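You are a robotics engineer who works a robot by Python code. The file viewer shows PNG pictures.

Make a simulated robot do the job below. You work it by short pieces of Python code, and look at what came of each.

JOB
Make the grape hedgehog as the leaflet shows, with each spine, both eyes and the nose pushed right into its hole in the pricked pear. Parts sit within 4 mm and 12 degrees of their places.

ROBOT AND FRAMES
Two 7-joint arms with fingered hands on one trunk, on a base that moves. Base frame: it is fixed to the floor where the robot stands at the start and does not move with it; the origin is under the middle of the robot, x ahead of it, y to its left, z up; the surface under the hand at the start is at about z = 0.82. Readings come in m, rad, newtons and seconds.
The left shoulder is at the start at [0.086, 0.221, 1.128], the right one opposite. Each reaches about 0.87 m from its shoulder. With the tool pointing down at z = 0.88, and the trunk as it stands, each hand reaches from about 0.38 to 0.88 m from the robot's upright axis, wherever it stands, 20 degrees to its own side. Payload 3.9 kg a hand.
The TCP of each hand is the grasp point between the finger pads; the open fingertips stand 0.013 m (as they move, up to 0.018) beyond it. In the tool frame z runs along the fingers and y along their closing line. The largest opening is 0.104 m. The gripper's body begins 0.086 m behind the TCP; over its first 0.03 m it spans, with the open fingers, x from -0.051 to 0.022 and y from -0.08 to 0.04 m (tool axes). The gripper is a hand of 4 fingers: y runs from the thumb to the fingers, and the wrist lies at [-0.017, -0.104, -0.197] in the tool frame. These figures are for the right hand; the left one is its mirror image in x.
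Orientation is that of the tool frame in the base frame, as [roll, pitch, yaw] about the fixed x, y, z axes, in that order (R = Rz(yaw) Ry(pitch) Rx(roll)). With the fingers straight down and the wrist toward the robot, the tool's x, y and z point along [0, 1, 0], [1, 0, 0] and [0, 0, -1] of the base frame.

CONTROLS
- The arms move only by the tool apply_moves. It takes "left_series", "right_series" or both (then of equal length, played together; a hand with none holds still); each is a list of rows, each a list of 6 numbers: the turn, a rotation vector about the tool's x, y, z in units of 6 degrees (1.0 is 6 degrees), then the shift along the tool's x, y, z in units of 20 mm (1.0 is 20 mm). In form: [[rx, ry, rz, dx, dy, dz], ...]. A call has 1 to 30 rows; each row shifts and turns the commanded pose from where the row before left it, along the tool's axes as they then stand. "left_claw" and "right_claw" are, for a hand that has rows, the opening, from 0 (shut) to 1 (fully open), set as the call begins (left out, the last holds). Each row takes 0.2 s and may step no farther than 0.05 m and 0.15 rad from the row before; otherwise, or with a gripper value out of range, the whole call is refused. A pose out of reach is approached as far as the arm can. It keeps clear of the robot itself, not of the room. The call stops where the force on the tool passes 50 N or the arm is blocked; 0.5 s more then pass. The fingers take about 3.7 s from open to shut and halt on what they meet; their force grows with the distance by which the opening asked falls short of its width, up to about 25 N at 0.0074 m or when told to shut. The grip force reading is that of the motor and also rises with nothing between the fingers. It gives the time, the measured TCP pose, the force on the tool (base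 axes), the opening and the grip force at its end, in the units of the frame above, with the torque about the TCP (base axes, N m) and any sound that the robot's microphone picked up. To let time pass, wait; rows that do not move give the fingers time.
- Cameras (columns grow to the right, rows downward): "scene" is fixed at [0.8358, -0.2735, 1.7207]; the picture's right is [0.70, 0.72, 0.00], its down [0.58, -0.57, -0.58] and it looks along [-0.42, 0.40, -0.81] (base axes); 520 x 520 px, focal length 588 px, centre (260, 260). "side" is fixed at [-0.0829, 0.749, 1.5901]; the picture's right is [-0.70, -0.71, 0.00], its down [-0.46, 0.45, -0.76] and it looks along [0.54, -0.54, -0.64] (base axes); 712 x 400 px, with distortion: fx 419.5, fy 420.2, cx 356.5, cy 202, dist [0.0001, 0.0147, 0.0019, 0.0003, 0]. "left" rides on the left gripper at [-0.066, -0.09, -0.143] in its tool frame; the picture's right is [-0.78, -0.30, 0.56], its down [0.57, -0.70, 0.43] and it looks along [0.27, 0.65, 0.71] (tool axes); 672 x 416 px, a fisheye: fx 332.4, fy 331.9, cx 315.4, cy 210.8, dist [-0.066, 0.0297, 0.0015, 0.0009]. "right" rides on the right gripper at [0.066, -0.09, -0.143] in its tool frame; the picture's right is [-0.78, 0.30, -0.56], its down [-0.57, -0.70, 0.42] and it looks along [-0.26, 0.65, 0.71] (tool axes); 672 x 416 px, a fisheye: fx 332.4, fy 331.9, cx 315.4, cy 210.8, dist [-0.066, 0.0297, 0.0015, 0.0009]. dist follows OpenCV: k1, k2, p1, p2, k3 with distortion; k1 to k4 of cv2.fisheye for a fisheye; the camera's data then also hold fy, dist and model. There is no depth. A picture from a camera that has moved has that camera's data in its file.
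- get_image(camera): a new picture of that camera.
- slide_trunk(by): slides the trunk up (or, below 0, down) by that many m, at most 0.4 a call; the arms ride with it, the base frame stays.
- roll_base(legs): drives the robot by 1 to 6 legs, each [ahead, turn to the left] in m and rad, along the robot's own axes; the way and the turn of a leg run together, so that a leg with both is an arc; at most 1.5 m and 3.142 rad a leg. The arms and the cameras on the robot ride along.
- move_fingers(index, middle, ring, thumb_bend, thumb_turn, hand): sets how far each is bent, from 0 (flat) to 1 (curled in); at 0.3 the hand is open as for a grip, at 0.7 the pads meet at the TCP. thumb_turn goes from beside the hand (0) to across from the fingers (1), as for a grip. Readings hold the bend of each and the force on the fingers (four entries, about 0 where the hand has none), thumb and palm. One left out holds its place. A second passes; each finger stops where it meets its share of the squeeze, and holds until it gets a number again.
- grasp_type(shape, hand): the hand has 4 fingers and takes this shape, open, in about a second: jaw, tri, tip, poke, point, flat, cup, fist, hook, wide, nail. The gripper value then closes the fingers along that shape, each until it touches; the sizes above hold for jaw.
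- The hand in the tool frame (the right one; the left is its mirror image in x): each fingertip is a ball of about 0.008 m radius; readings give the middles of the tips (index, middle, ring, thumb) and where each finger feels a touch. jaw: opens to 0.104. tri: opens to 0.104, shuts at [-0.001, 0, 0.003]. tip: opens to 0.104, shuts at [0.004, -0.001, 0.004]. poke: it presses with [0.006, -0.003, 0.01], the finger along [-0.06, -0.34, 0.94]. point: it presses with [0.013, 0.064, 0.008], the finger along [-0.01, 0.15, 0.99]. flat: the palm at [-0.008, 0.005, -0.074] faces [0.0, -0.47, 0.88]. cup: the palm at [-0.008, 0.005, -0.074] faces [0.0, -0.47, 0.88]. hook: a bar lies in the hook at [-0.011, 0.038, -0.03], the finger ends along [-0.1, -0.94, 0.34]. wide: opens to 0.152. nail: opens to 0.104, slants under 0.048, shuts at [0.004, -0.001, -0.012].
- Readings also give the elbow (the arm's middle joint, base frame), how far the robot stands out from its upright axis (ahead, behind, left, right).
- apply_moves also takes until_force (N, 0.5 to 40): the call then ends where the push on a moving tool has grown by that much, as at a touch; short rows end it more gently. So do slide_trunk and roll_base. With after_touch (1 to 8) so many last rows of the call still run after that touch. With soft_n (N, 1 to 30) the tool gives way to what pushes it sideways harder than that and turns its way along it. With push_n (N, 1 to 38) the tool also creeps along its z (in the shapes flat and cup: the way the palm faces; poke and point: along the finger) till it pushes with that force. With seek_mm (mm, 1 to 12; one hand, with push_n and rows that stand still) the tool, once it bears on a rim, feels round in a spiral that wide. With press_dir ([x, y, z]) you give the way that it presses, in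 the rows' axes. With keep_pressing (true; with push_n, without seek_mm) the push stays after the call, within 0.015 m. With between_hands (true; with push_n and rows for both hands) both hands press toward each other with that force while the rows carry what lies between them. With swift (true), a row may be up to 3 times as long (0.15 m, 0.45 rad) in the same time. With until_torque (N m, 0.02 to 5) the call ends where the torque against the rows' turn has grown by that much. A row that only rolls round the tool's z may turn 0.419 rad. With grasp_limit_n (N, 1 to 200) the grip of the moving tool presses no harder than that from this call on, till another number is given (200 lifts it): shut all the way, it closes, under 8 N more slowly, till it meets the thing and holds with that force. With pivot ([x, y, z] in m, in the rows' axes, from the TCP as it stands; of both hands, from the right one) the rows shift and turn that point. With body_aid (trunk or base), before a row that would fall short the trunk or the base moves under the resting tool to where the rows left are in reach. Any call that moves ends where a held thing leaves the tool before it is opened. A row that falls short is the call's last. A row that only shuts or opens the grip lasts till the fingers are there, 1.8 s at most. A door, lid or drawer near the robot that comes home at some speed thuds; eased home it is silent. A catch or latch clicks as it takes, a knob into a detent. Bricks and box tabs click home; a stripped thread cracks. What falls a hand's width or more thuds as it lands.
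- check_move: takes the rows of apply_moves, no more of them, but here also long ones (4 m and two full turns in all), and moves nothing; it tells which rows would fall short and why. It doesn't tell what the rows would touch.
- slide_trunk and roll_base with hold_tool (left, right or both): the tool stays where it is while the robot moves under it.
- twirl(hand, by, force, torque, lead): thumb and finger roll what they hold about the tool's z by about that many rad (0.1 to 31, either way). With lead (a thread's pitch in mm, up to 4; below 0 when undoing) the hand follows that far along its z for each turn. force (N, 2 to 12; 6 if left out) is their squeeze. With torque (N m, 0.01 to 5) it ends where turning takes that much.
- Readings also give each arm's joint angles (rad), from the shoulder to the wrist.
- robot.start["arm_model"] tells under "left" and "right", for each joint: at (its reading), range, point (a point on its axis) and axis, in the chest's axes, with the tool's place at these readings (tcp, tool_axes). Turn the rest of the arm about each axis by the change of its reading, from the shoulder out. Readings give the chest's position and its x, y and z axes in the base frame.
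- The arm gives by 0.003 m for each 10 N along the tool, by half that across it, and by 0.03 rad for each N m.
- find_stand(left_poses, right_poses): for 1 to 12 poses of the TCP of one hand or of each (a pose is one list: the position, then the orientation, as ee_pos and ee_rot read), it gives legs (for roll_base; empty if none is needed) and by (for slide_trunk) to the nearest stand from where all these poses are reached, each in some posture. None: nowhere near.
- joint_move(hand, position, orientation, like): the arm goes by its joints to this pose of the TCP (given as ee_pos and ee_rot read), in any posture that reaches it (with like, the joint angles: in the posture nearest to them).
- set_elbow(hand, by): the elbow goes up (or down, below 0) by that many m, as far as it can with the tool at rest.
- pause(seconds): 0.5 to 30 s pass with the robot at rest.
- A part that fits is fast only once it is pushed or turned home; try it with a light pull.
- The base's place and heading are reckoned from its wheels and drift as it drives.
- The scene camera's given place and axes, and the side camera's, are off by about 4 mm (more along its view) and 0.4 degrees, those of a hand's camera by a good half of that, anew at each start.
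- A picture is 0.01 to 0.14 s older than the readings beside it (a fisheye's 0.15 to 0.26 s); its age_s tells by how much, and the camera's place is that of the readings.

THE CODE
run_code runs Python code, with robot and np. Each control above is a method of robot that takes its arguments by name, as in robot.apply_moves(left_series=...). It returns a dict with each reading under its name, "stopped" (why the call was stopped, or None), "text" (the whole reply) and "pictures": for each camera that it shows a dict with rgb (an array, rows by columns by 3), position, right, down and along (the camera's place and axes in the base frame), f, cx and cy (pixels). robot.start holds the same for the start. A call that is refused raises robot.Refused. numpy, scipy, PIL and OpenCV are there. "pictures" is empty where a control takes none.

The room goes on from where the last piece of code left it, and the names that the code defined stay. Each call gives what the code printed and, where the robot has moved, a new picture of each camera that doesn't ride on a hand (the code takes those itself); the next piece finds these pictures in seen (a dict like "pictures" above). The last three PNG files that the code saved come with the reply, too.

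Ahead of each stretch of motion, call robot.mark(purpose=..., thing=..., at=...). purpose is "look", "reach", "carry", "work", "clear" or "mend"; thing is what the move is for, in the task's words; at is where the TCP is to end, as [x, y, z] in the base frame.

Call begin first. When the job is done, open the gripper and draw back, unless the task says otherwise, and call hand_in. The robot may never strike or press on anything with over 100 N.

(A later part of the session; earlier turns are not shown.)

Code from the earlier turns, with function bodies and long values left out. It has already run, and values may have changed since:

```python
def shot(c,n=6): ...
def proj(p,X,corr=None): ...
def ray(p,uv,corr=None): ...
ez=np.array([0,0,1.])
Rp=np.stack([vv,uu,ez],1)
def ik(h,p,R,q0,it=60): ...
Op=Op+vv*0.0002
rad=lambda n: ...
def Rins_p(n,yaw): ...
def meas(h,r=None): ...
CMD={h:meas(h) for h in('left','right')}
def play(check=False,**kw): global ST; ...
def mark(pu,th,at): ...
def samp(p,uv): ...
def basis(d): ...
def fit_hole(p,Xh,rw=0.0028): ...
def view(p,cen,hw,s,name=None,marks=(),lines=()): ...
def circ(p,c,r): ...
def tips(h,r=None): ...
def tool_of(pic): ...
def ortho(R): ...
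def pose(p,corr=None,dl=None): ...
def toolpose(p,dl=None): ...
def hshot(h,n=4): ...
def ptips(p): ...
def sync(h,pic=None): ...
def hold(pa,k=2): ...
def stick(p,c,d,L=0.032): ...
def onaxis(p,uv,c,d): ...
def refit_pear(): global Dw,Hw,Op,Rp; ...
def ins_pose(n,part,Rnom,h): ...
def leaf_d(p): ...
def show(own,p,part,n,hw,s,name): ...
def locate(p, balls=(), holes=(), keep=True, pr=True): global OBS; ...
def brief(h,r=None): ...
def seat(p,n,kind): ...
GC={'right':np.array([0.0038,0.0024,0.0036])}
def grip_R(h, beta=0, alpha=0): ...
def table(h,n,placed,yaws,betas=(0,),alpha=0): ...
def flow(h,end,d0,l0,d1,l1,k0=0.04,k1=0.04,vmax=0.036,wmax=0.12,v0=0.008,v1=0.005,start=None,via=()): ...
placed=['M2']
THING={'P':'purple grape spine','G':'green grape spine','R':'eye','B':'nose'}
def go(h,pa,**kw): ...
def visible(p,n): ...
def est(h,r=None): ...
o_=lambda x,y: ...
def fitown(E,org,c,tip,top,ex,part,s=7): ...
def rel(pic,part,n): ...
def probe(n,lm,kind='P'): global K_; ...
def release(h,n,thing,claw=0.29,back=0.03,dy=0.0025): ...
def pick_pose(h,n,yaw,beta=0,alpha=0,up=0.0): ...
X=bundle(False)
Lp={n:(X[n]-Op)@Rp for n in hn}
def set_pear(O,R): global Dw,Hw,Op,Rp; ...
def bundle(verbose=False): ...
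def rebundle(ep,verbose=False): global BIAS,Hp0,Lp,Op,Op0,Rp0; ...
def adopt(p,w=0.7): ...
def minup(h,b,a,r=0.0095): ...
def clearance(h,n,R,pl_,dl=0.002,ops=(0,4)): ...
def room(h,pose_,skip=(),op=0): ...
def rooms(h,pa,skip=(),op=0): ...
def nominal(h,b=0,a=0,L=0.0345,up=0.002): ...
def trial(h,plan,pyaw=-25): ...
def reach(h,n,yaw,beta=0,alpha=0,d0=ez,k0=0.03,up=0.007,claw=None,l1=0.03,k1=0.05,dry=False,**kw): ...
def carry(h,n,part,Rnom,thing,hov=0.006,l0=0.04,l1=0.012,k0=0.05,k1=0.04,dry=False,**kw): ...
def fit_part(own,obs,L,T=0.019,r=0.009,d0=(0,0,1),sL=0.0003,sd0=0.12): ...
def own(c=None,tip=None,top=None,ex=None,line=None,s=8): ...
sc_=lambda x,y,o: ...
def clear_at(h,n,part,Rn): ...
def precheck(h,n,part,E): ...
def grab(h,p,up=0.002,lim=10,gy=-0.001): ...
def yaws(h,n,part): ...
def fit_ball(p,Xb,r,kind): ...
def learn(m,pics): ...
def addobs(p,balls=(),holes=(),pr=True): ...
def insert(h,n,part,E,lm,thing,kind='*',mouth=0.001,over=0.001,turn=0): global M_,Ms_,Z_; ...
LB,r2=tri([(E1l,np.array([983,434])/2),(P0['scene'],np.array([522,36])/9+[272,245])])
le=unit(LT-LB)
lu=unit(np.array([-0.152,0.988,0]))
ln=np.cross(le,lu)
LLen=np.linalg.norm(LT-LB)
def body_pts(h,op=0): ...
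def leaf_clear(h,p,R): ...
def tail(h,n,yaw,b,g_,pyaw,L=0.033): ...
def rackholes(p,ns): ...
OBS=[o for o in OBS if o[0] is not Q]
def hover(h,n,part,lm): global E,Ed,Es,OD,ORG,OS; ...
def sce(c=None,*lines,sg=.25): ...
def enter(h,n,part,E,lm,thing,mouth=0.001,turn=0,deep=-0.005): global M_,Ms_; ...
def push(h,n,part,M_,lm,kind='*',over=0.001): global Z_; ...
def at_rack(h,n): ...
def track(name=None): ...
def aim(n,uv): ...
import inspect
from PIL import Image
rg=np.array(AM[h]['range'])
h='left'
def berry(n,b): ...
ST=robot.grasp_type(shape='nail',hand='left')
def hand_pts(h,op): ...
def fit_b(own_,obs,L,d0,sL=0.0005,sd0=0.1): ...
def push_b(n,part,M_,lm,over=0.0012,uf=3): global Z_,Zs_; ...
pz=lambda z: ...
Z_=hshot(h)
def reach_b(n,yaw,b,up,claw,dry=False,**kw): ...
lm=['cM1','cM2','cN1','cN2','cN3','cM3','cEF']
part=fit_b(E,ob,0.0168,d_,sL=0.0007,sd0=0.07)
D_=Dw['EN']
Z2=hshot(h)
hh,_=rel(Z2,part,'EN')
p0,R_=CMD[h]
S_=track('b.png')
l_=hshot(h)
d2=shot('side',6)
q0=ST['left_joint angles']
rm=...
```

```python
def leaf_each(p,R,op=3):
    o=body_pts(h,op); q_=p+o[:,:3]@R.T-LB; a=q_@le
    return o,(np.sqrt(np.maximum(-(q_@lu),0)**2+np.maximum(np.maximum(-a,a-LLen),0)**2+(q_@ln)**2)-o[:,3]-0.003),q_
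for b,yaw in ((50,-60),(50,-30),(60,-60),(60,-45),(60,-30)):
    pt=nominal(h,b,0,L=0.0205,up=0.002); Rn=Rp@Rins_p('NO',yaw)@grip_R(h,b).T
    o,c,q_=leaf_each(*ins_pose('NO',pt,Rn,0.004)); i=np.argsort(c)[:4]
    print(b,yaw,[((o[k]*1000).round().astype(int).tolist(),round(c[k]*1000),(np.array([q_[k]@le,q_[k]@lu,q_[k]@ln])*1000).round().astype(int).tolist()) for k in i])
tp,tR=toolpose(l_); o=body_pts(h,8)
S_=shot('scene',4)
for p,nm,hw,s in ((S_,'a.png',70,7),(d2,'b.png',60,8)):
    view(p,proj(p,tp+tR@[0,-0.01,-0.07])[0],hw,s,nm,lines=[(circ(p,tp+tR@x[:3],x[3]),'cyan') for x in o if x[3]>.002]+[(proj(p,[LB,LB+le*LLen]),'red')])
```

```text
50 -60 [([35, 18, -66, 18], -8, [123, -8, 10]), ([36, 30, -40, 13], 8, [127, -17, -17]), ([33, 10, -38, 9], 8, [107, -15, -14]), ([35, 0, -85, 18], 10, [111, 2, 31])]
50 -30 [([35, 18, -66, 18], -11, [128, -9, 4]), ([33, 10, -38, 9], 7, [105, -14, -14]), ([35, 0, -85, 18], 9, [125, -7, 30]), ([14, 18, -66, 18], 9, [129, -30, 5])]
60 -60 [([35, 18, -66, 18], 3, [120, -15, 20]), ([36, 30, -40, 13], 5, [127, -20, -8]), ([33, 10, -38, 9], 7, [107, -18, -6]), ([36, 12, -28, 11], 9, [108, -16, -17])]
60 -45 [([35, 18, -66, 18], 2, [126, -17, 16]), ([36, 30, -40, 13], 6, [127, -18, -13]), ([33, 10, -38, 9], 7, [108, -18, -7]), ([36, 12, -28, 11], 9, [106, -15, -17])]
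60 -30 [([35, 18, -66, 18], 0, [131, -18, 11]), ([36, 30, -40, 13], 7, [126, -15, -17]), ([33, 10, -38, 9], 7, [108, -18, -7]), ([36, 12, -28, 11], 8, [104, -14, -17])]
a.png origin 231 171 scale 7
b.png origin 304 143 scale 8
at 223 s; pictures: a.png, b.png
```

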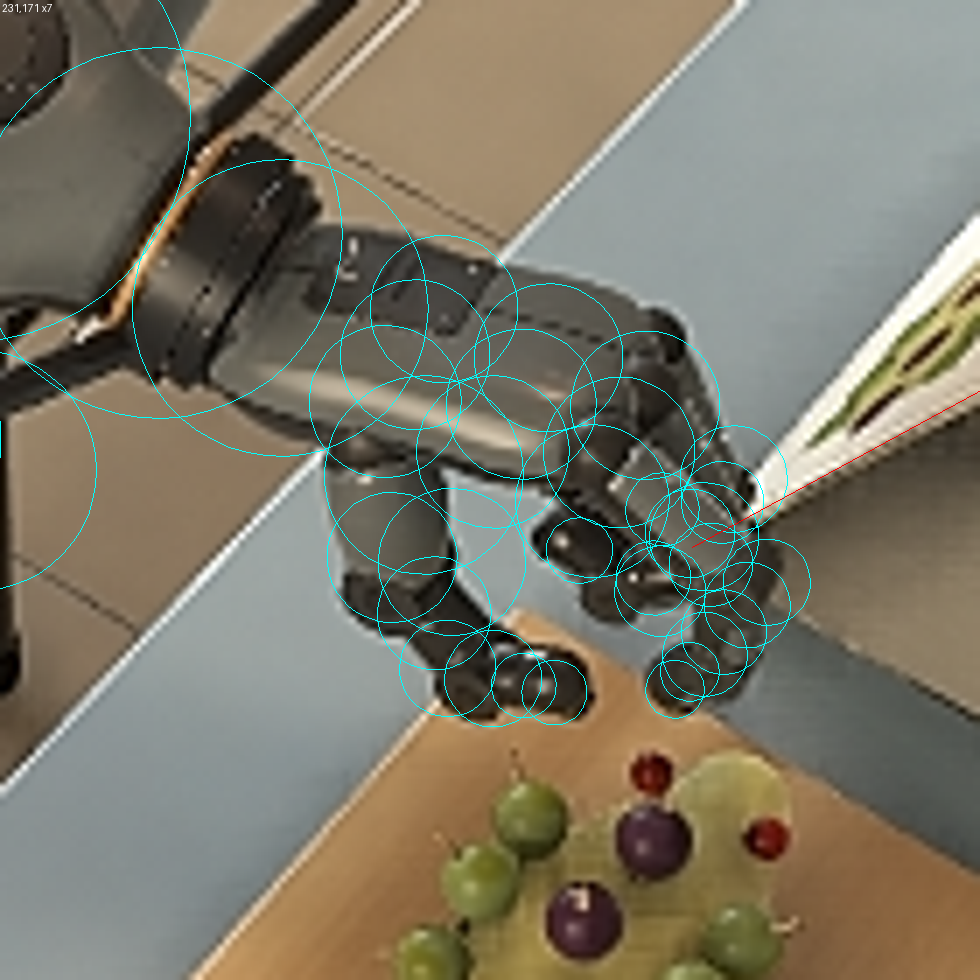

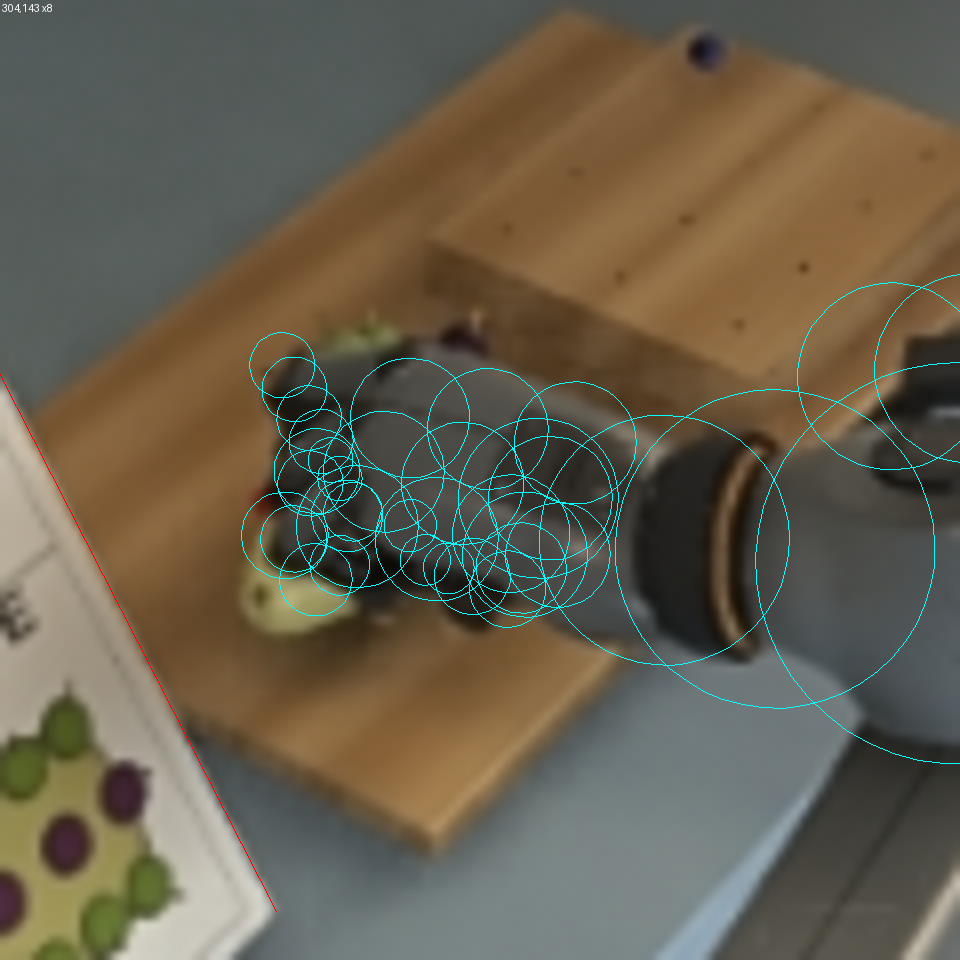

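```python
def onplane(p,uv,z):
    o,v=ray(p,np.array(uv,float)); o=np.ravel(o); v=np.ravel(v); return o+v*((z-o[2])/v[2])
BC=np.array([onplane(S_,uv,0.833) for uv in ((305.3,258),(418.5,325),(152.5,432))]); print(BC.round(3))
e1=BC[1]-BC[0]; e2=BC[2]-BC[0]; l1_,l2_=np.linalg.norm(e1),np.linalg.norm(e2); e1/=l1_; e2/=l2_; print(l1_,l2_,e1@e2)
_room0=room
def room(h,pose_,skip=(),op=0):
    out=_room0(h,pose_,skip,op); p,R=pose_; o=body_pts(h,op); w=p+o[:,:3]@R.T; a=(w-BC[0])@e1; b=(w-BC[0])@e2
    dd=np.stack([np.maximum(np.maximum(-a,a-l1_)-.004,0),np.maximum(np.maximum(-b,b-l2_)-.004,0),np.maximum(w[:,2]-.834,0)],1)
    out['board']=min((np.linalg.norm(dd,axis=1)-o[:,3]).min(),(w[:,2]-o[:,3]).min()-0.821)
    out['pear']=min((np.linalg.norm(w-(Op+Rp@[0,u,z]),axis=1)-o[:,3]-r_).min() for u,z,r_ in ((.0756,.026,.013),(.066,.0265,.016),(.054,.027,.0205),(.035,.027,.028),(.004,.027,.037)))
    return out
print([ (o[0]['name'],o[2].round(1),o[3]) for o in OBS if o[1]=='NO'])
for b in (60,65,70):
  for a in (0,-8):
    up=max(0.0005,minup(h,b,a,0.0075)); out=[]
    for py in (-40,-60,-80):
        ps=[pick_pose(h,'B',py,b,a,up)]; rm=rooms(h,ps,['B'],8); q,e,m=ik(h,*ps[0],q0,120); j=np.argmin(np.minimum(q-rg[:,0],rg[:,1]-q))
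        out.append(f"{py}: b{rm['board']:.0f} m{m:.2f}j{j+1}{'!' if e>.002 else ''}")
    print(b,a,'up',round(up*1000,1),' | '.join(out)); out=[]
    for yaw in (-55,-45,-35,-25,-10):
        pt=nominal(h,b,a,L=0.0205,up=up); Rn=Rp@Rins_p('NO',yaw)@grip_R(h,b,a).T
        ps=[ins_pose('NO',pt,Rn,z) for z in (0.004,-0.005,-0.013)]
        rm=rooms(h,ps,op=6); q,e,m=ik(h,*ps[0],q0,60); j=np.argmin(np.minimum(q-rg[:,0],rg[:,1]-q))
        out.append(f"{yaw}: s{rm['spines']:.0f} L{rm['leaf']:.0f} b{rm['board']:.0f} p{rm['pear']:.0f} m{m:.2f}j{j+1}{'!' if e>.002 else ''}")
    print('    ',' | '.join(out))
```

```text
[[ 0.437  0.232  0.833]
 [ 0.671  0.269  0.833]
 [ 0.5   -0.177  0.833]]
0.23687597876847477 0.41468364847215317 -0.0034190146088012123
[('right', array([184.5, 225.5]), 0.35), ('left', array([421.6, 372.2]), 0.6), ('left', array([462.6, 143.2]), 0.5)]
60 0 up 4.0 -40: b16 m0.30j2 | -60: b11 m0.52j2 | -80: b8 m0.75j2
     -55: s16 L3 b8 p7 m0.32j4 | -45: s15 L2 b13 p7 m0.23j4 | -35: s16 L0 b19 p7 m0.17j4 | -25: s17 L-2 b24 p7 m0.14j4 | -10: s20 L-4 b30 p7 m0.16j4
60 -8 up 2.9 -40: b23 m0.30j2 | -60: b18 m0.52j2 | -80: b16 m0.73j2
     -55: s11 L5 b11 p4 m0.29j4 | -45: s10 L4 b17 p4 m0.20j4 | -35: s11 L2 b22 p4 m0.15j4 | -25: s12 L0 b26 p4 m0.13j4 | -10: s16 L-1 b31 p4 m0.16j4
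65 0 up 5.0 -40: b2 m0.26j2 | -60: b0 m0.49j2 | -80: b-3 m0.73j2
     -55: s16 L3 b8 p8 m0.31j4 | -45: s16 L3 b13 p8 m0.23j4 | -35: s16 L4 b19 p8 m0.17j4 | -25: s17 L4 b24 p8 m0.16j4 | -10: s20 L1 b31 p8 m0.17j4
65 -8 up 2.6 -40: b12 m0.26j2 | -60: b7 m0.49j2 | -80: b4 m0.71j2
     -55: s10 L11 b10 p4 m0.28j4 | -45: s9 L10 b15 p4 m0.20j4 | -35: s10 L8 b21 p4 m0.15j4 | -25: s11 L6 b26 p4 m0.14j4 | -10: s15 L4 b31 p4 m0.17j4
70 0 up 6.3 -40: b-11 m0.22j2 | -60: b-11 m0.47j2 | -80: b-12 m0.71j2
     -55: s17 L3 b8 p10 m0.31j4 | -45: s16 L3 b13 p9 m0.24j4 | -35: s16 L3 b19 p9 m0.19j4 | -25: s18 L3 b24 p9 m0.18j4 | -10: s21 L3 b31 p9 m0.19j4
70 -8 up 2.7 -40: b-3 m0.22j2 | -60: b-3 m0.46j2 | -80: b-8 m0.70j2
     -55: s9 L10 b9 p4 m0.29j4 | -45: s9 L10 b14 p4 m0.21j4 | -35: s9 L10 b20 p4 m0.17j4 | -25: s10 L10 b25 p4 m0.16j4 | -10: s14 L9 b31 p4 m0.19j4
at 223 s; pictures: none, as the robot has not moved
```

```python
bN,aN=63,-8
gbN=np.array([-0.004,-0.002,-0.0122])
def poseB(py,up):
    R=pick_pose(h,'B',py,bN,aN)[1]; return X['B']+ez*up-R@gbN,R
dN=grip_R(h,bN,aN)[:,2]; ptN=(gbN+dN*0.0025,dN,0.0205)
for py in (-40,-50,-60):
    sync(h); pa=flow(h,poseB(py,0.013),[-0.35,-0.1,0.9],0,ez,0.015,k0=0.07,k1=0.06,v0=0.012,via=[[0.53,0.03,0.99]])
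    print(py,len(pa),[round((p+R@GC[h])[2],3).item() for p,R in pa],rooms(h,pa,['B'],10)); print(play(left=pa+[poseB(py,0.002)],check=True).split('\n')[0])
    print('   at the pick',rooms(h,[poseB(py,0.0025)],['B'],10))
    for yaw in (-45,-35):
        Rn=Rp@Rins_p('NO',yaw)@grip_R(h,bN,aN).T; pe=ins_pose('NO',ptN,Rn,0.004)
        seq=pa[2::3]+[poseB(py,0.002),poseB(py,0.06),(pe[0]+[-0.02,-0.03,0.08],pe[1]),pe,ins_pose('NO',ptN,Rn,-0.014)]
        print('   ',yaw,play(left=seq,check=True).split('\n')[0],rooms(h,seq[-3:],['B'],4))
```

```text
-40 19 [0.913, 0.927, 0.94, 0.95, 0.958, 0.962, 0.964, 0.964, 0.963, 0.96, 0.956, 0.95, 0.942, 0.932, 0.921, 0.909, 0.897, 0.887, 0.881] {'board': 24.3, 'rack': 10.5, 'parts': 999, 'spines': 18.3, 'leaf': 46.4, 'pear': 34.1}
every row is in reach
   at the pick {'board': 16.2, 'rack': -0.0, 'parts': 999, 'spines': 199.0, 'leaf': 400.7, 'pear': 206.1}
    -45 every row is in reach {'board': 16.6, 'rack': 163.5, 'parts': 999, 'spines': 8.6, 'leaf': 7.2, 'pear': 2.4}
    -35 every row is in reach {'board': 21.8, 'rack': 152.5, 'parts': 999, 'spines': 9.0, 'leaf': 5.4, 'pear': 2.4}
-50 19 [0.913, 0.928, 0.941, 0.951, 0.958, 0.962, 0.964, 0.964, 0.963, 0.96, 0.956, 0.95, 0.942, 0.933, 0.922, 0.909, 0.897, 0.887, 0.881] {'board': 17.4, 'rack': 10.5, 'parts': 999, 'spines': 18.4, 'leaf': 46.6, 'pear': 34.2}
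every row is in reach
   at the pick {'board': 7.8, 'rack': -0.0, 'parts': 999, 'spines': 191.7, 'leaf': 394.1, 'pear': 198.7}
    -45 every row is in reach {'board': 16.6, 'rack': 163.5, 'parts': 999, 'spines': 8.6, 'leaf': 7.2, 'pear': 2.4}
    -35 every row is in reach {'board': 21.8, 'rack': 152.5, 'parts': 999, 'spines': 9.0, 'leaf': 5.4, 'pear': 2.4}
-60 19 [0.913, 0.928, 0.941, 0.951, 0.958, 0.962, 0.964, 0.964, 0.963, 0.961, 0.957, 0.951, 0.943, 0.934, 0.923, 0.91, 0.897, 0.887, 0.881] {'board': 19.5, 'rack': 10.5, 'parts': 999, 'spines': 18.2, 'leaf': 46.8, 'pear': 34.4}
every row is in reach
   at the pick {'board': 10.5, 'rack': -0.0, 'parts': 999, 'spines': 185.3, 'leaf': 388.3, 'pear': 192.2}
    -45 every row is in reach {'board': 16.6, 'rack': 163.5, 'parts': 999, 'spines': 8.6, 'leaf': 7.2, 'pear': 2.4}
    -35 every row is in reach {'board': 21.8, 'rack': 152.5, 'parts': 999, 'spines': 9.0, 'leaf': 5.4, 'pear': 2.4}
at 223 s; pictures: scene, side
```

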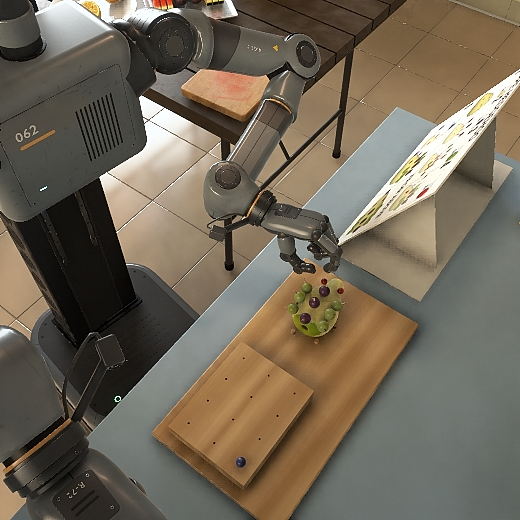

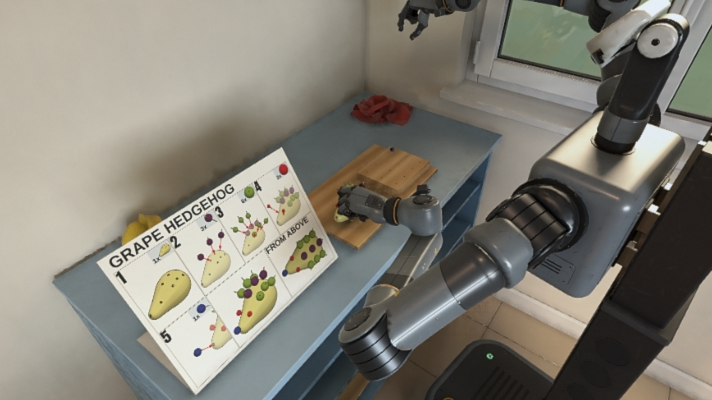

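```python
p,R=poseB(-40,0.0025); o=body_pts(h,10); big=[x for x in o if x[3]>.02]
print([( (p+R@x[:3]).round(3).tolist(),x[3]) for x in big]); print(ST['left_elbow'])
d2=shot('side',4)
view(d2,proj(d2,X['B'])[0]+[30,0],90,5,'a.png',lines=[(circ(d2,p+R@x[:3],x[3]),'cyan') for x in big]);
```

```text
[([0.496, -0.212, 0.866], np.float64(0.028)), ([0.475, -0.222, 0.867], np.float64(0.028)), ([0.471, -0.213, 0.962], np.float64(0.055)), ([0.519, -0.191, 0.946], np.float64(0.045)), ([0.549, -0.178, 0.935], np.float64(0.036)), ([0.588, -0.16, 0.902], np.float64(0.024))]
[0.161, 0.4728, 1.0035]
a.png origin 332 59 scale 5
at 223 s; pictures: a.png
```

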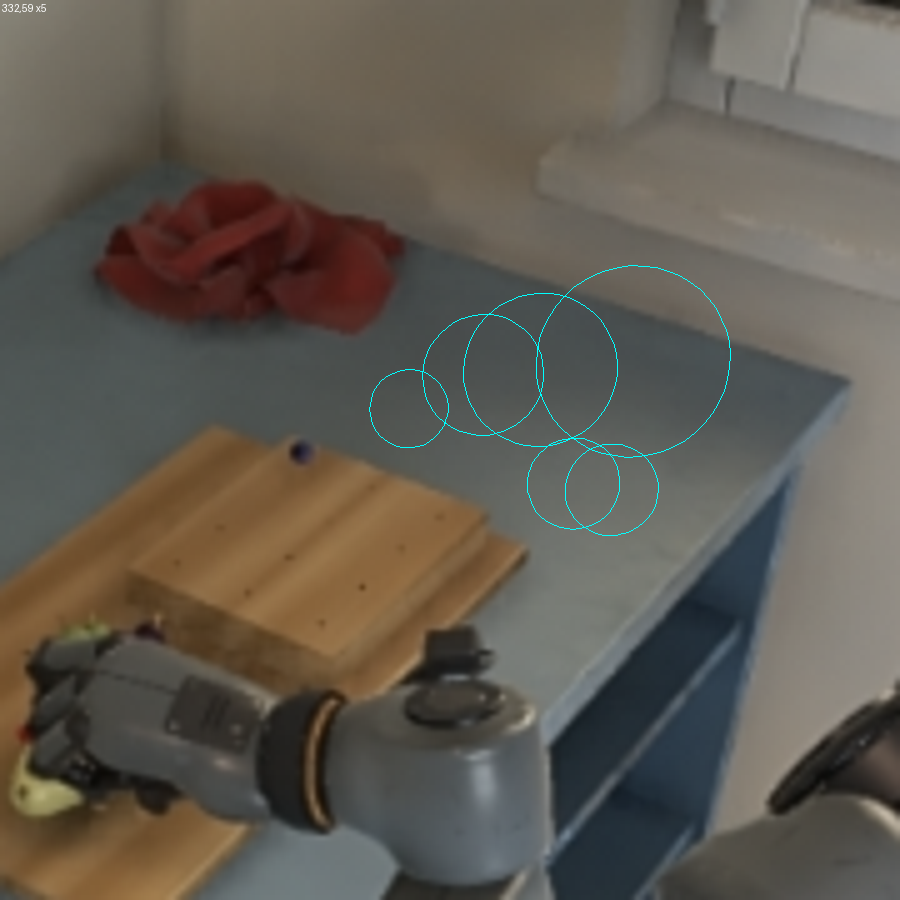

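```python
sync(h); pa=flow(h,poseB(-40,0.013),[-0.35,-0.1,0.9],0,ez,0.015,k0=0.07,k1=0.06,v0=0.012,via=[[0.53,0.03,1.0]])
rm=rooms(h,pa,['B'],10); assert min(rm.values())>8
mark('reach',THING['B'],poseB(-40,0.0025)[0]); go(h,hold(pa,2),left_claw=0.25)
def lookB():
    global S_
    p=hshot(h); tp,tR=toolpose(p); ft=np.array(ST['left_fingertips']); f=fit_ball(p,X['B'],0.0075,'*')
    if f is not None:
        o,v=ray(p,f[0]); p['Xe']=o+v*((X['B']-o)@v); print('fit',f[1:],'Xe-X',((p['Xe']-X['B'])*1000).round(1))
    else: p['Xe']=X['B']
    print('berry - grip, part frame',((tR.T@(p['Xe']-tp)-gbN)@grip_R(h,bN,aN)*1000).round(1))
    S_=shot('scene',4); L_=lambda q:[(circ(q,tp+tR@ft[0],.0065),'yellow'),(circ(q,tp+tR@(ft[3]+[0,.0012,0]),.008),'yellow'),(circ(q,X['B'],.0075),'cyan')]
    view(p,proj(p,tp+tR@gbN)[0],70,6,'a.png',lines=L_(p)); view(S_,proj(S_,X['B'])[0],30,14,'b.png',lines=L_(S_))
    return p
Q=lookB(); print(ST['left_elbow'],ST['left_joint angles'])
track('c.png');
```

```text
left t 227.7 stop None pos [ 0.6445 -0.1063  0.8801] err(tool) mm [1.1 0.6 0. ] rot [ 0.3 -0.1 -0.1] Ftool [-0.2  0.4  0.1] w 0.0257 gf 0.0 [0.1, 0.0, 0.0, 0.0, 0.1, 0.0] tips [-0.009, 0.0196, -0.0121] [0.0002, -0.0227, -0.0133]
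fit (np.float64(0.007167540137086152), np.float64(1.0)) Xe-X [ 0.1 -0.2 -0.2]
berry - grip, part frame [-0.7 -0.3 14.3]
a.png origin 244 197 scale 6
b.png origin 211 432 scale 14
[0.345, 0.1028, 1.0563] [1.414, -0.08, -1.67, 0.963, 0.33, -1.613, 0.819]
pear moved [0.4 3.2 2.2] ['cM1', 'cM2', 'cM3', 'cN1', 'cN2', 'cN3', 'cF2', 'cEF'] 0.3
c.png origin 271 245 scale 9
at 228 s; pictures: scene, side, a.png, b.png, c.png
```

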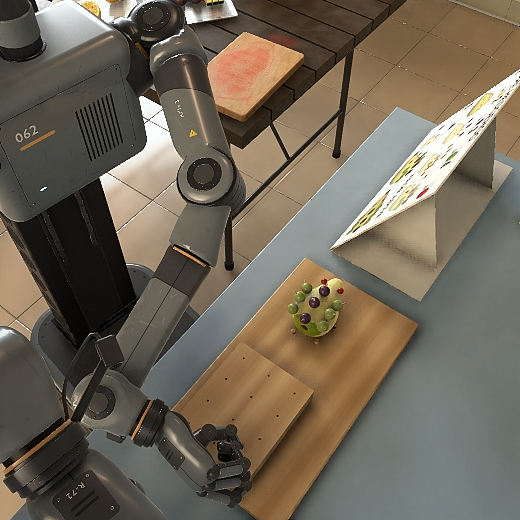

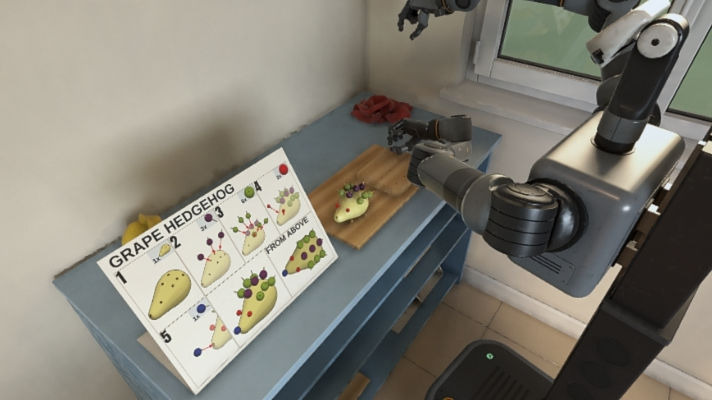

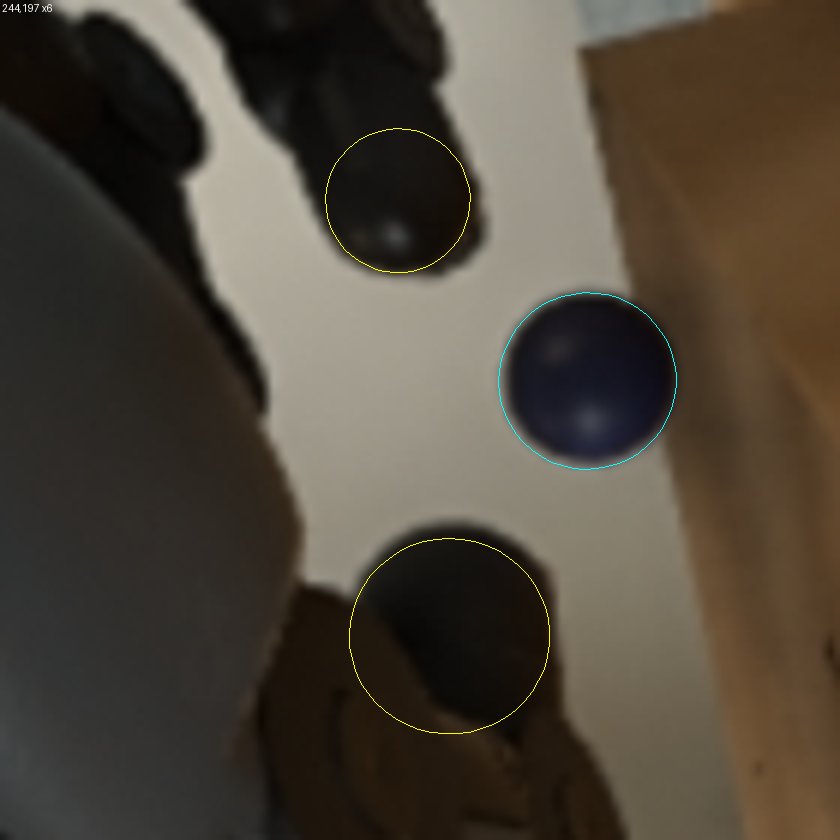

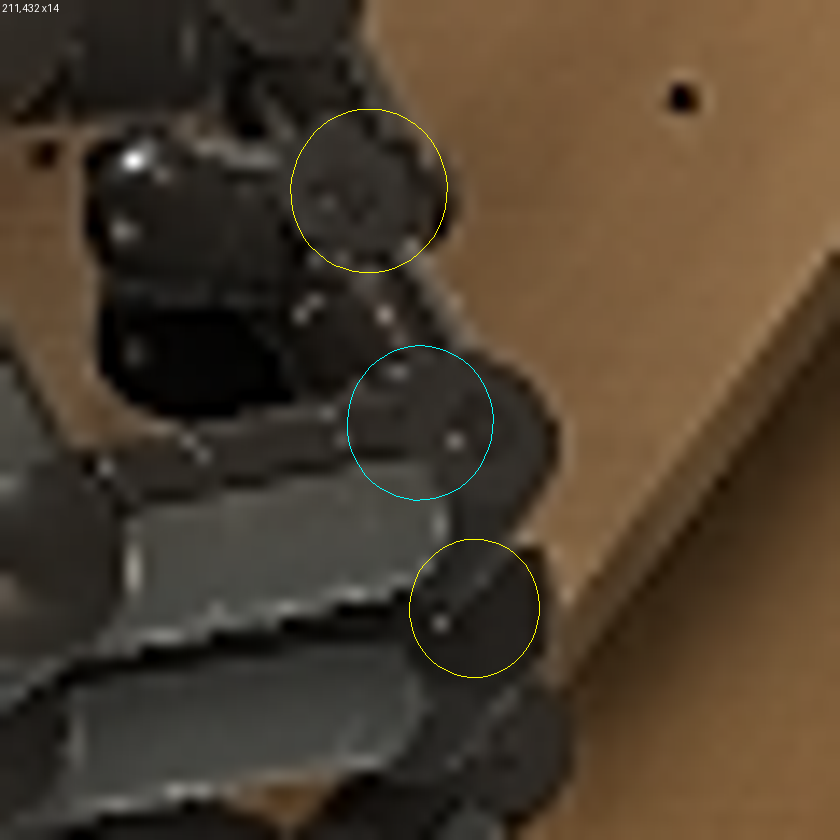

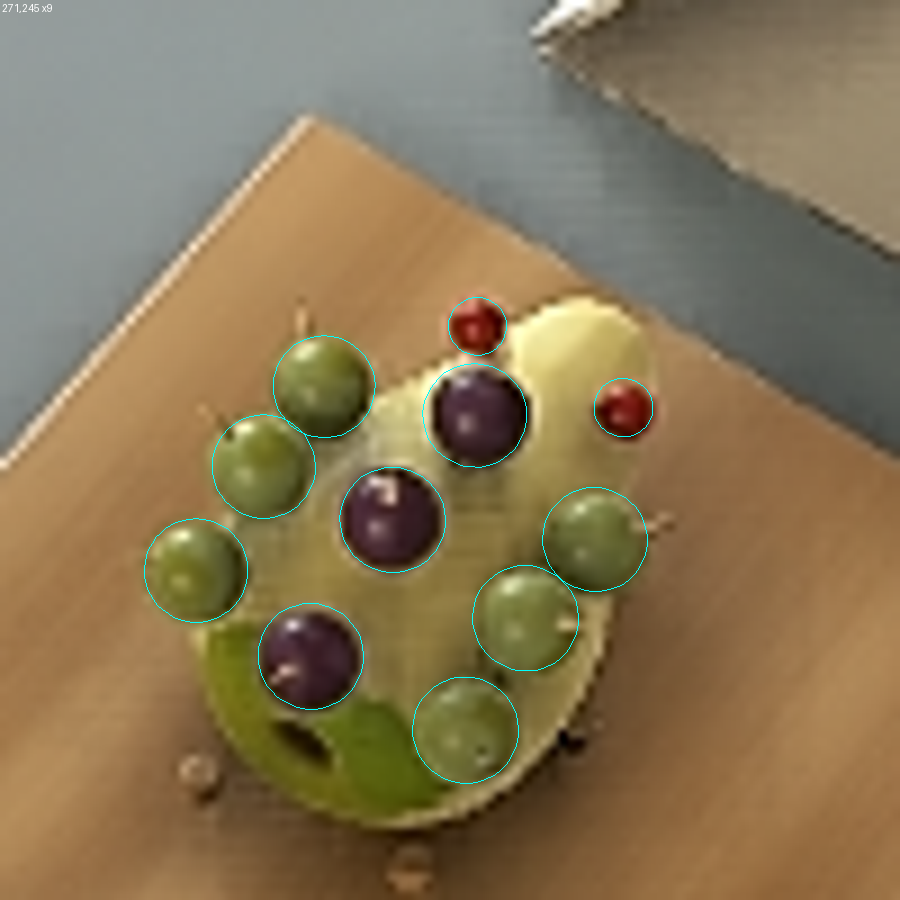

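```python
d3=shot('side',16)
view(d3,proj(d3,Hw['EN'])[0],28,17,'a.png',marks=[(proj(d3,Hw['NO'])[0],'blue')],lines=[(circ(d3,X['c'+m],rad(m)),'cyan') for m in placed])
r_=fit_hole(d3,X['NO']); print('NO',r_, r_[0]-proj(d3,Hw['NO'])[0], X['NO']-Hw['NO'])
for m in placed:
    f=fit_ball(d3,X['c'+m],rad(m),'*')
    if f is not None: print(m,(f[0]-proj(d3,X['c'+m])[0]).round(2),round(f[1]*1000,1),round(f[2],2))
print({m:(Lp[m]*1000).round(1).tolist() for m in Lp})
Image.fromarray(Q['rgb']).resize((1344,832),Image.LANCZOS).save('b.png')
uv=np.array([205,335]); view(d3,uv,40,12,'c.png');
```

```text
a.png origin 319 182 scale 17
NO (array([336.45  , 217.4883]), np.float64(0.7025633440189287)) [-0.4715  0.0956] [-0.0005  0.0001  0.0006]
M2 [0.19 0.09] 9.1 0.48
M3 [-0.01 -0.1 ] 8.6 0.37
M1 [ 0.03 -0.15] 8.7 0.41
N1 [0.04 0.14] 9.4 0.53
N2 [0.03 0.3 ] 9.3 0.59
N3 [0.06 0.1 ] 8.9 0.32
F1 [ 0.15 -0.64] 8.9 0.3
F2 [-0.19 -0.01] 9.5 0.39
F3 [ 0.83 -0.31] 9.7 0.28
EF [-0.07  0.38] 5.4 0.49
{'M1': [-0.5, 23.1, 61.0], 'M2': [-0.2, -0.1, 62.5], 'M3': [-0.1, -20.9, 53.9], 'N1': [-22.9, 19.1, 53.2], 'N2': [-22.0, 1.3, 55.1], 'N3': [-22.6, -14.9, 47.9], 'F1': [23.3, 19.5, 53.7], 'F2': [22.0, 1.1, 55.4], 'F3': [23.0, -15.4, 48.2], 'EN': [-12.5, 57.4, 42.9], 'EF': [12.6, 57.4, 43.2], 'NO': [-1.0, 86.4, 34.7], 'cM1': [0.5, 28.1, 69.6], 'cM2': [-0.3, -1.7, 72.1], 'cM3': [0.1, -28.6, 59.7], 'cN1': [-29.2, 22.4, 59.5], 'cN2': [-28.3, -0.6, 62.7], 'cN3': [-28.7, -21.0, 53.0], 'cF1': [29.3, 22.9, 60.5], 'cF2': [29.0, -0.2, 62.9], 'cF3': [29.2, -21.4, 52.8], 'cEF': [17.0, 58.7, 47.4], 'cEN': [-16.0, 58.8, 47.1]}
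c.png origin 165 295 scale 12
at 228 s; pictures: a.png, b.png, c.png
```

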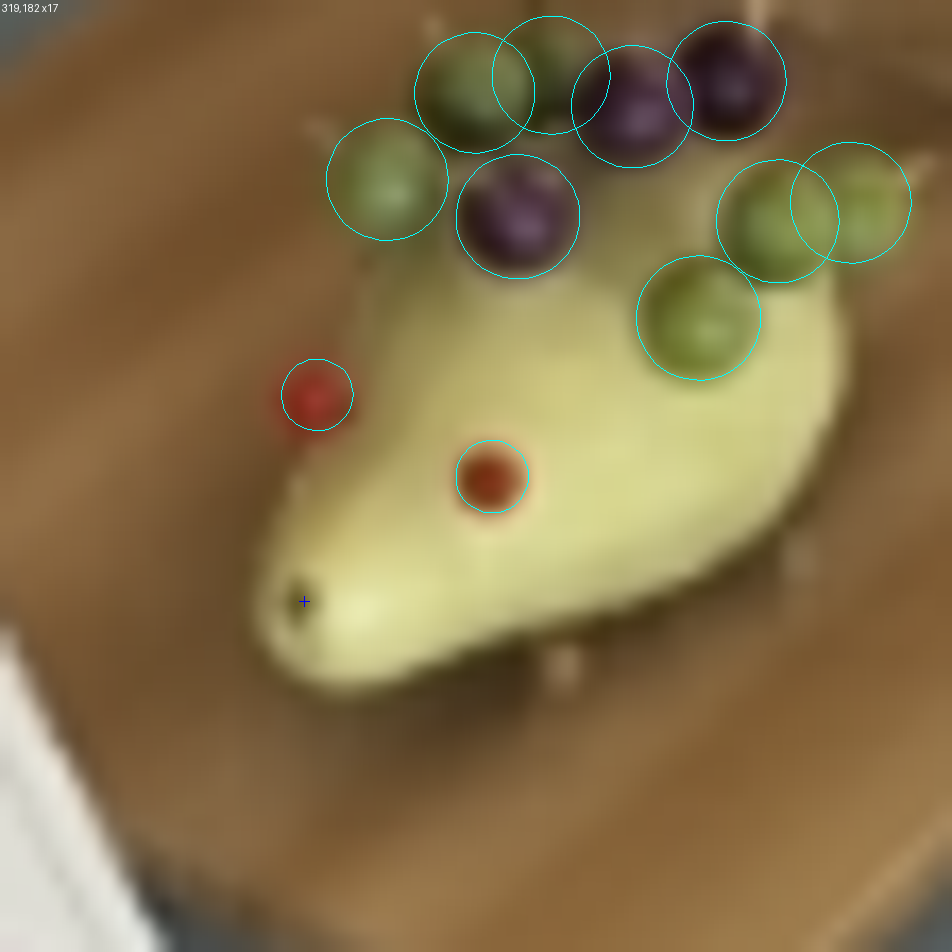

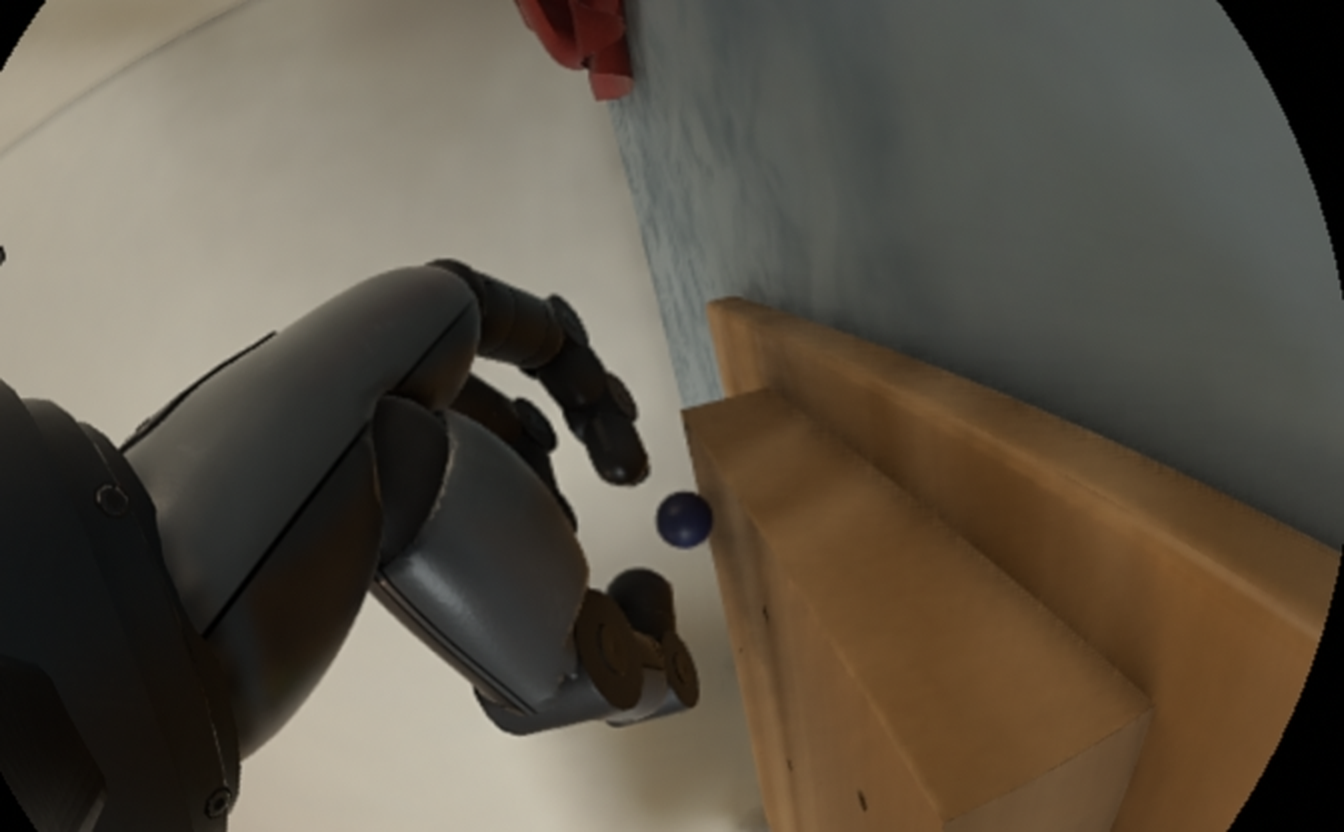

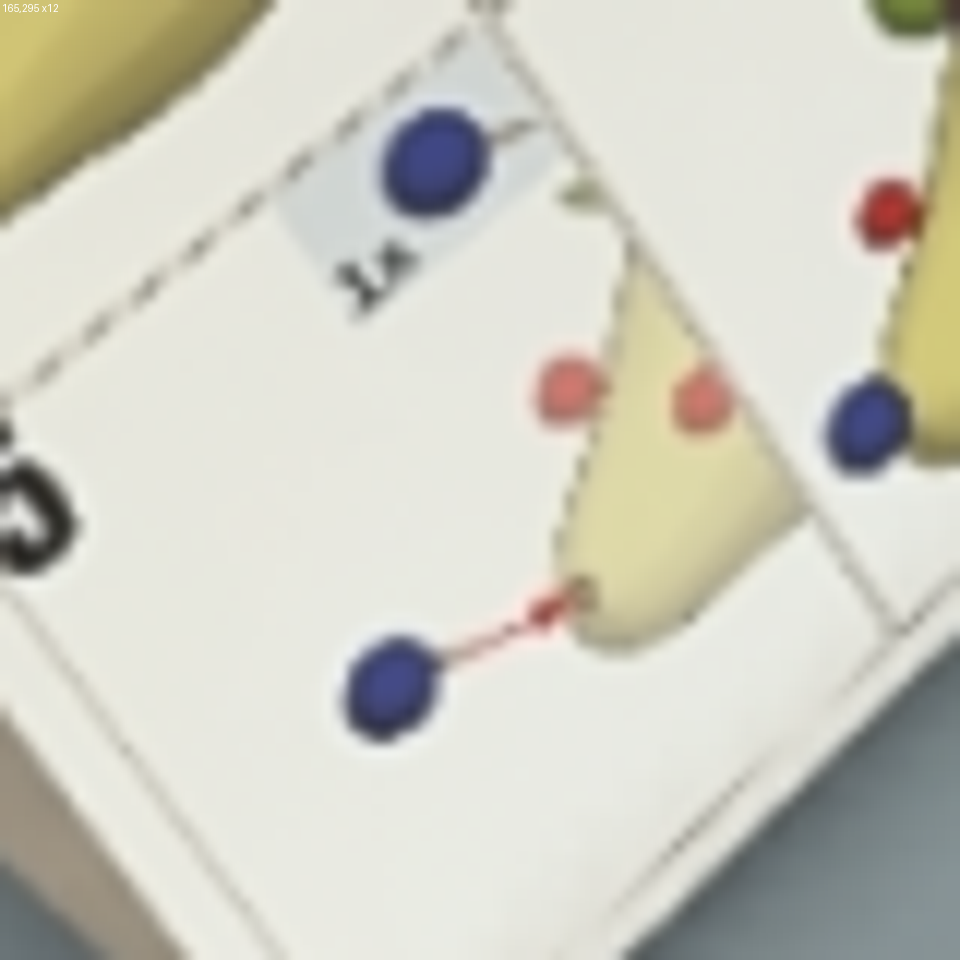

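```python
sync(h,Q); R=CMD[h][1]
play(left=hold([(Q['Xe']+ez*u-R@gbN,R) for u in (0.010,0.0065,0.004,0.0022)],2),until_force=1.8)
P_=lookB()
```

```text
left t 229.3 stop stopped in row 6 (left hand): the force on the tool changed by as much as was asked; the commanded pose now lies on the row's line, as far along as the tool got pos [ 0.6438 -0.1072  0.8686] err(tool) mm [ 0.3  0.3 -0.6] rot [-0. -0. -0.] Ftool [2.4 0.6 0.1] w 0.0264 gf 0.0 [1.1, 0.0, 0.1, 0.0, 0.1, 0.0] tips [-0.009, 0.0196, -0.0121] [0.0002, -0.0227, -0.0133]
   ['left_touch: [[-0.0135, 0.0164, -0.0067], -, -, -]', "stopped in row 6 (left hand): the force on the tool changed by as much as was asked; the commanded pose now lies on the row's line, as far along as the tool got"]
fit (np.float64(0.007172769893861944), np.float64(1.0)) Xe-X [ 0.5 -0.7  0.1]
berry - grip, part frame [0.2 0.3 2.5]
a.png origin 244 197 scale 6
b.png origin 211 432 scale 14
at 229 s; pictures: scene, side, a.png, b.png
```

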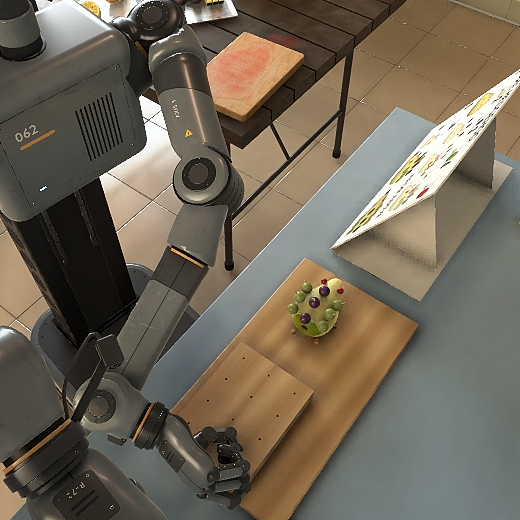

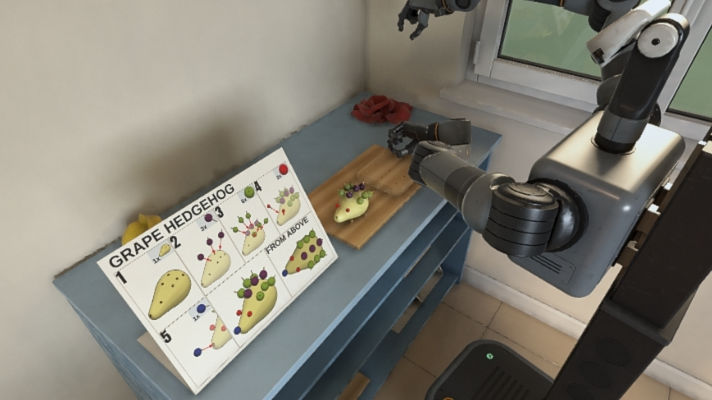

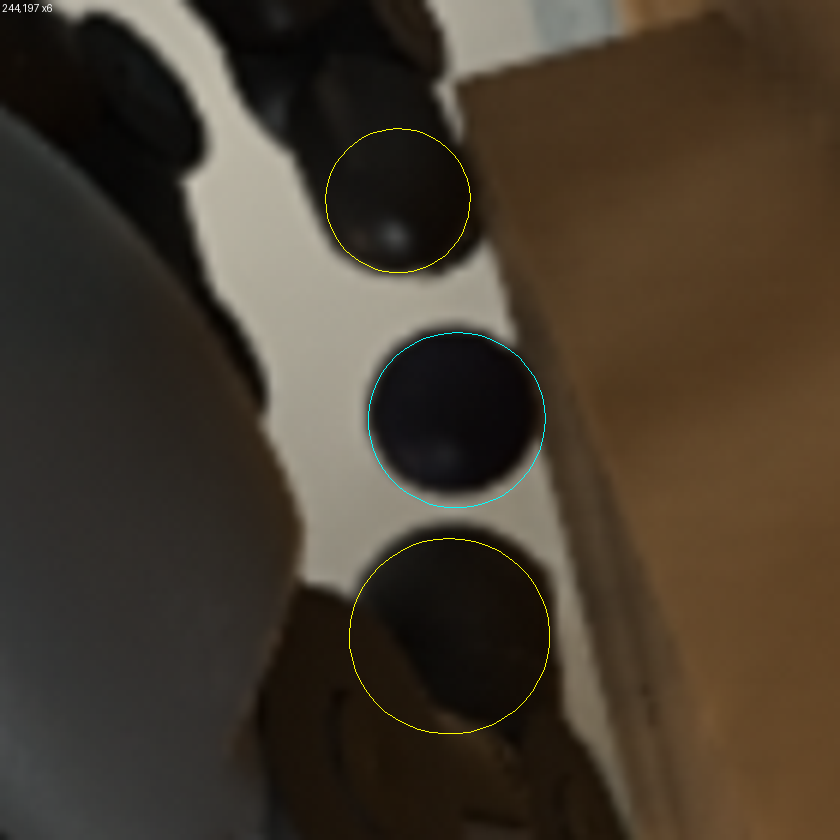

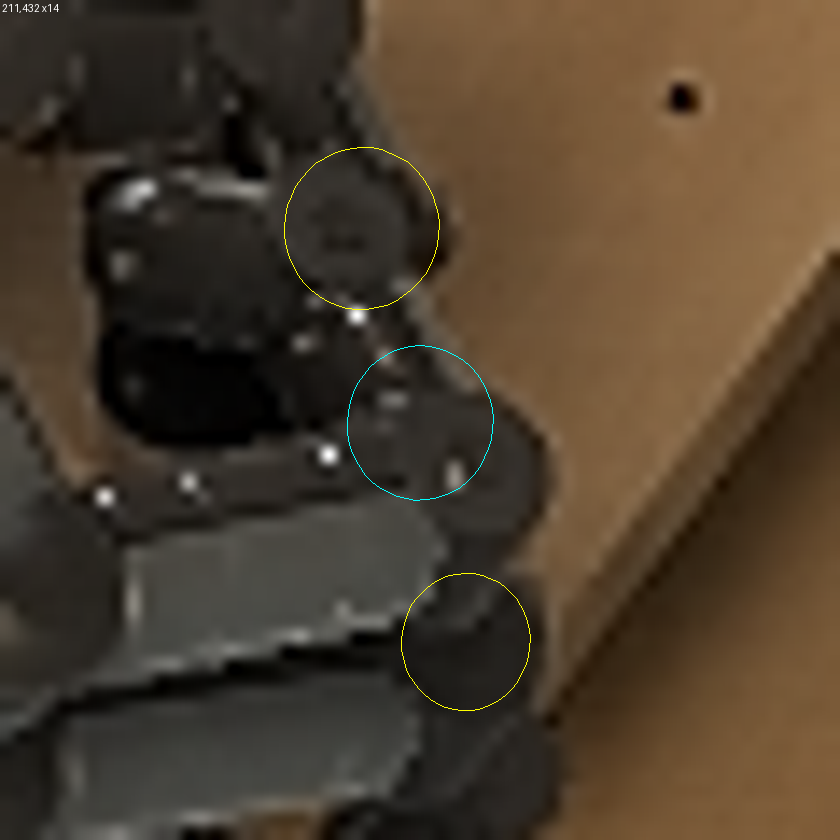

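```python
sync(h); play(left=[CMD[h]]*2,left_claw=0,grasp_limit_n=7)
P2=lookB()
```

```text
left t 231.0 stop None pos [ 0.6439 -0.1075  0.8686] err(tool) mm [-0.2  0.2 -0.2] rot [-0.  0.  0.] Ftool [ 0.9  0.6 -0.6] w 0.0098 gf 3.0 [3.3, 0.0, 0.1, 0.0, 2.0, 0.0] tips [-0.0077, 0.01, -0.0121] [-0.0002, -0.0164, -0.0128]
   ['left_touch: [[-0.0096, 0.0048, -0.0095], -, -, [-0.0036, -0.0088, -0.012]]']
fit (np.float64(0.00718549817819153), np.float64(0.5777777777777778)) Xe-X [ 0.  -0.   0.2]
berry - grip, part frame [ 0.8 -0.6  2.3]
a.png origin 244 197 scale 6
b.png origin 211 432 scale 14
at 231 s; pictures: scene, side, a.png, b.png
```

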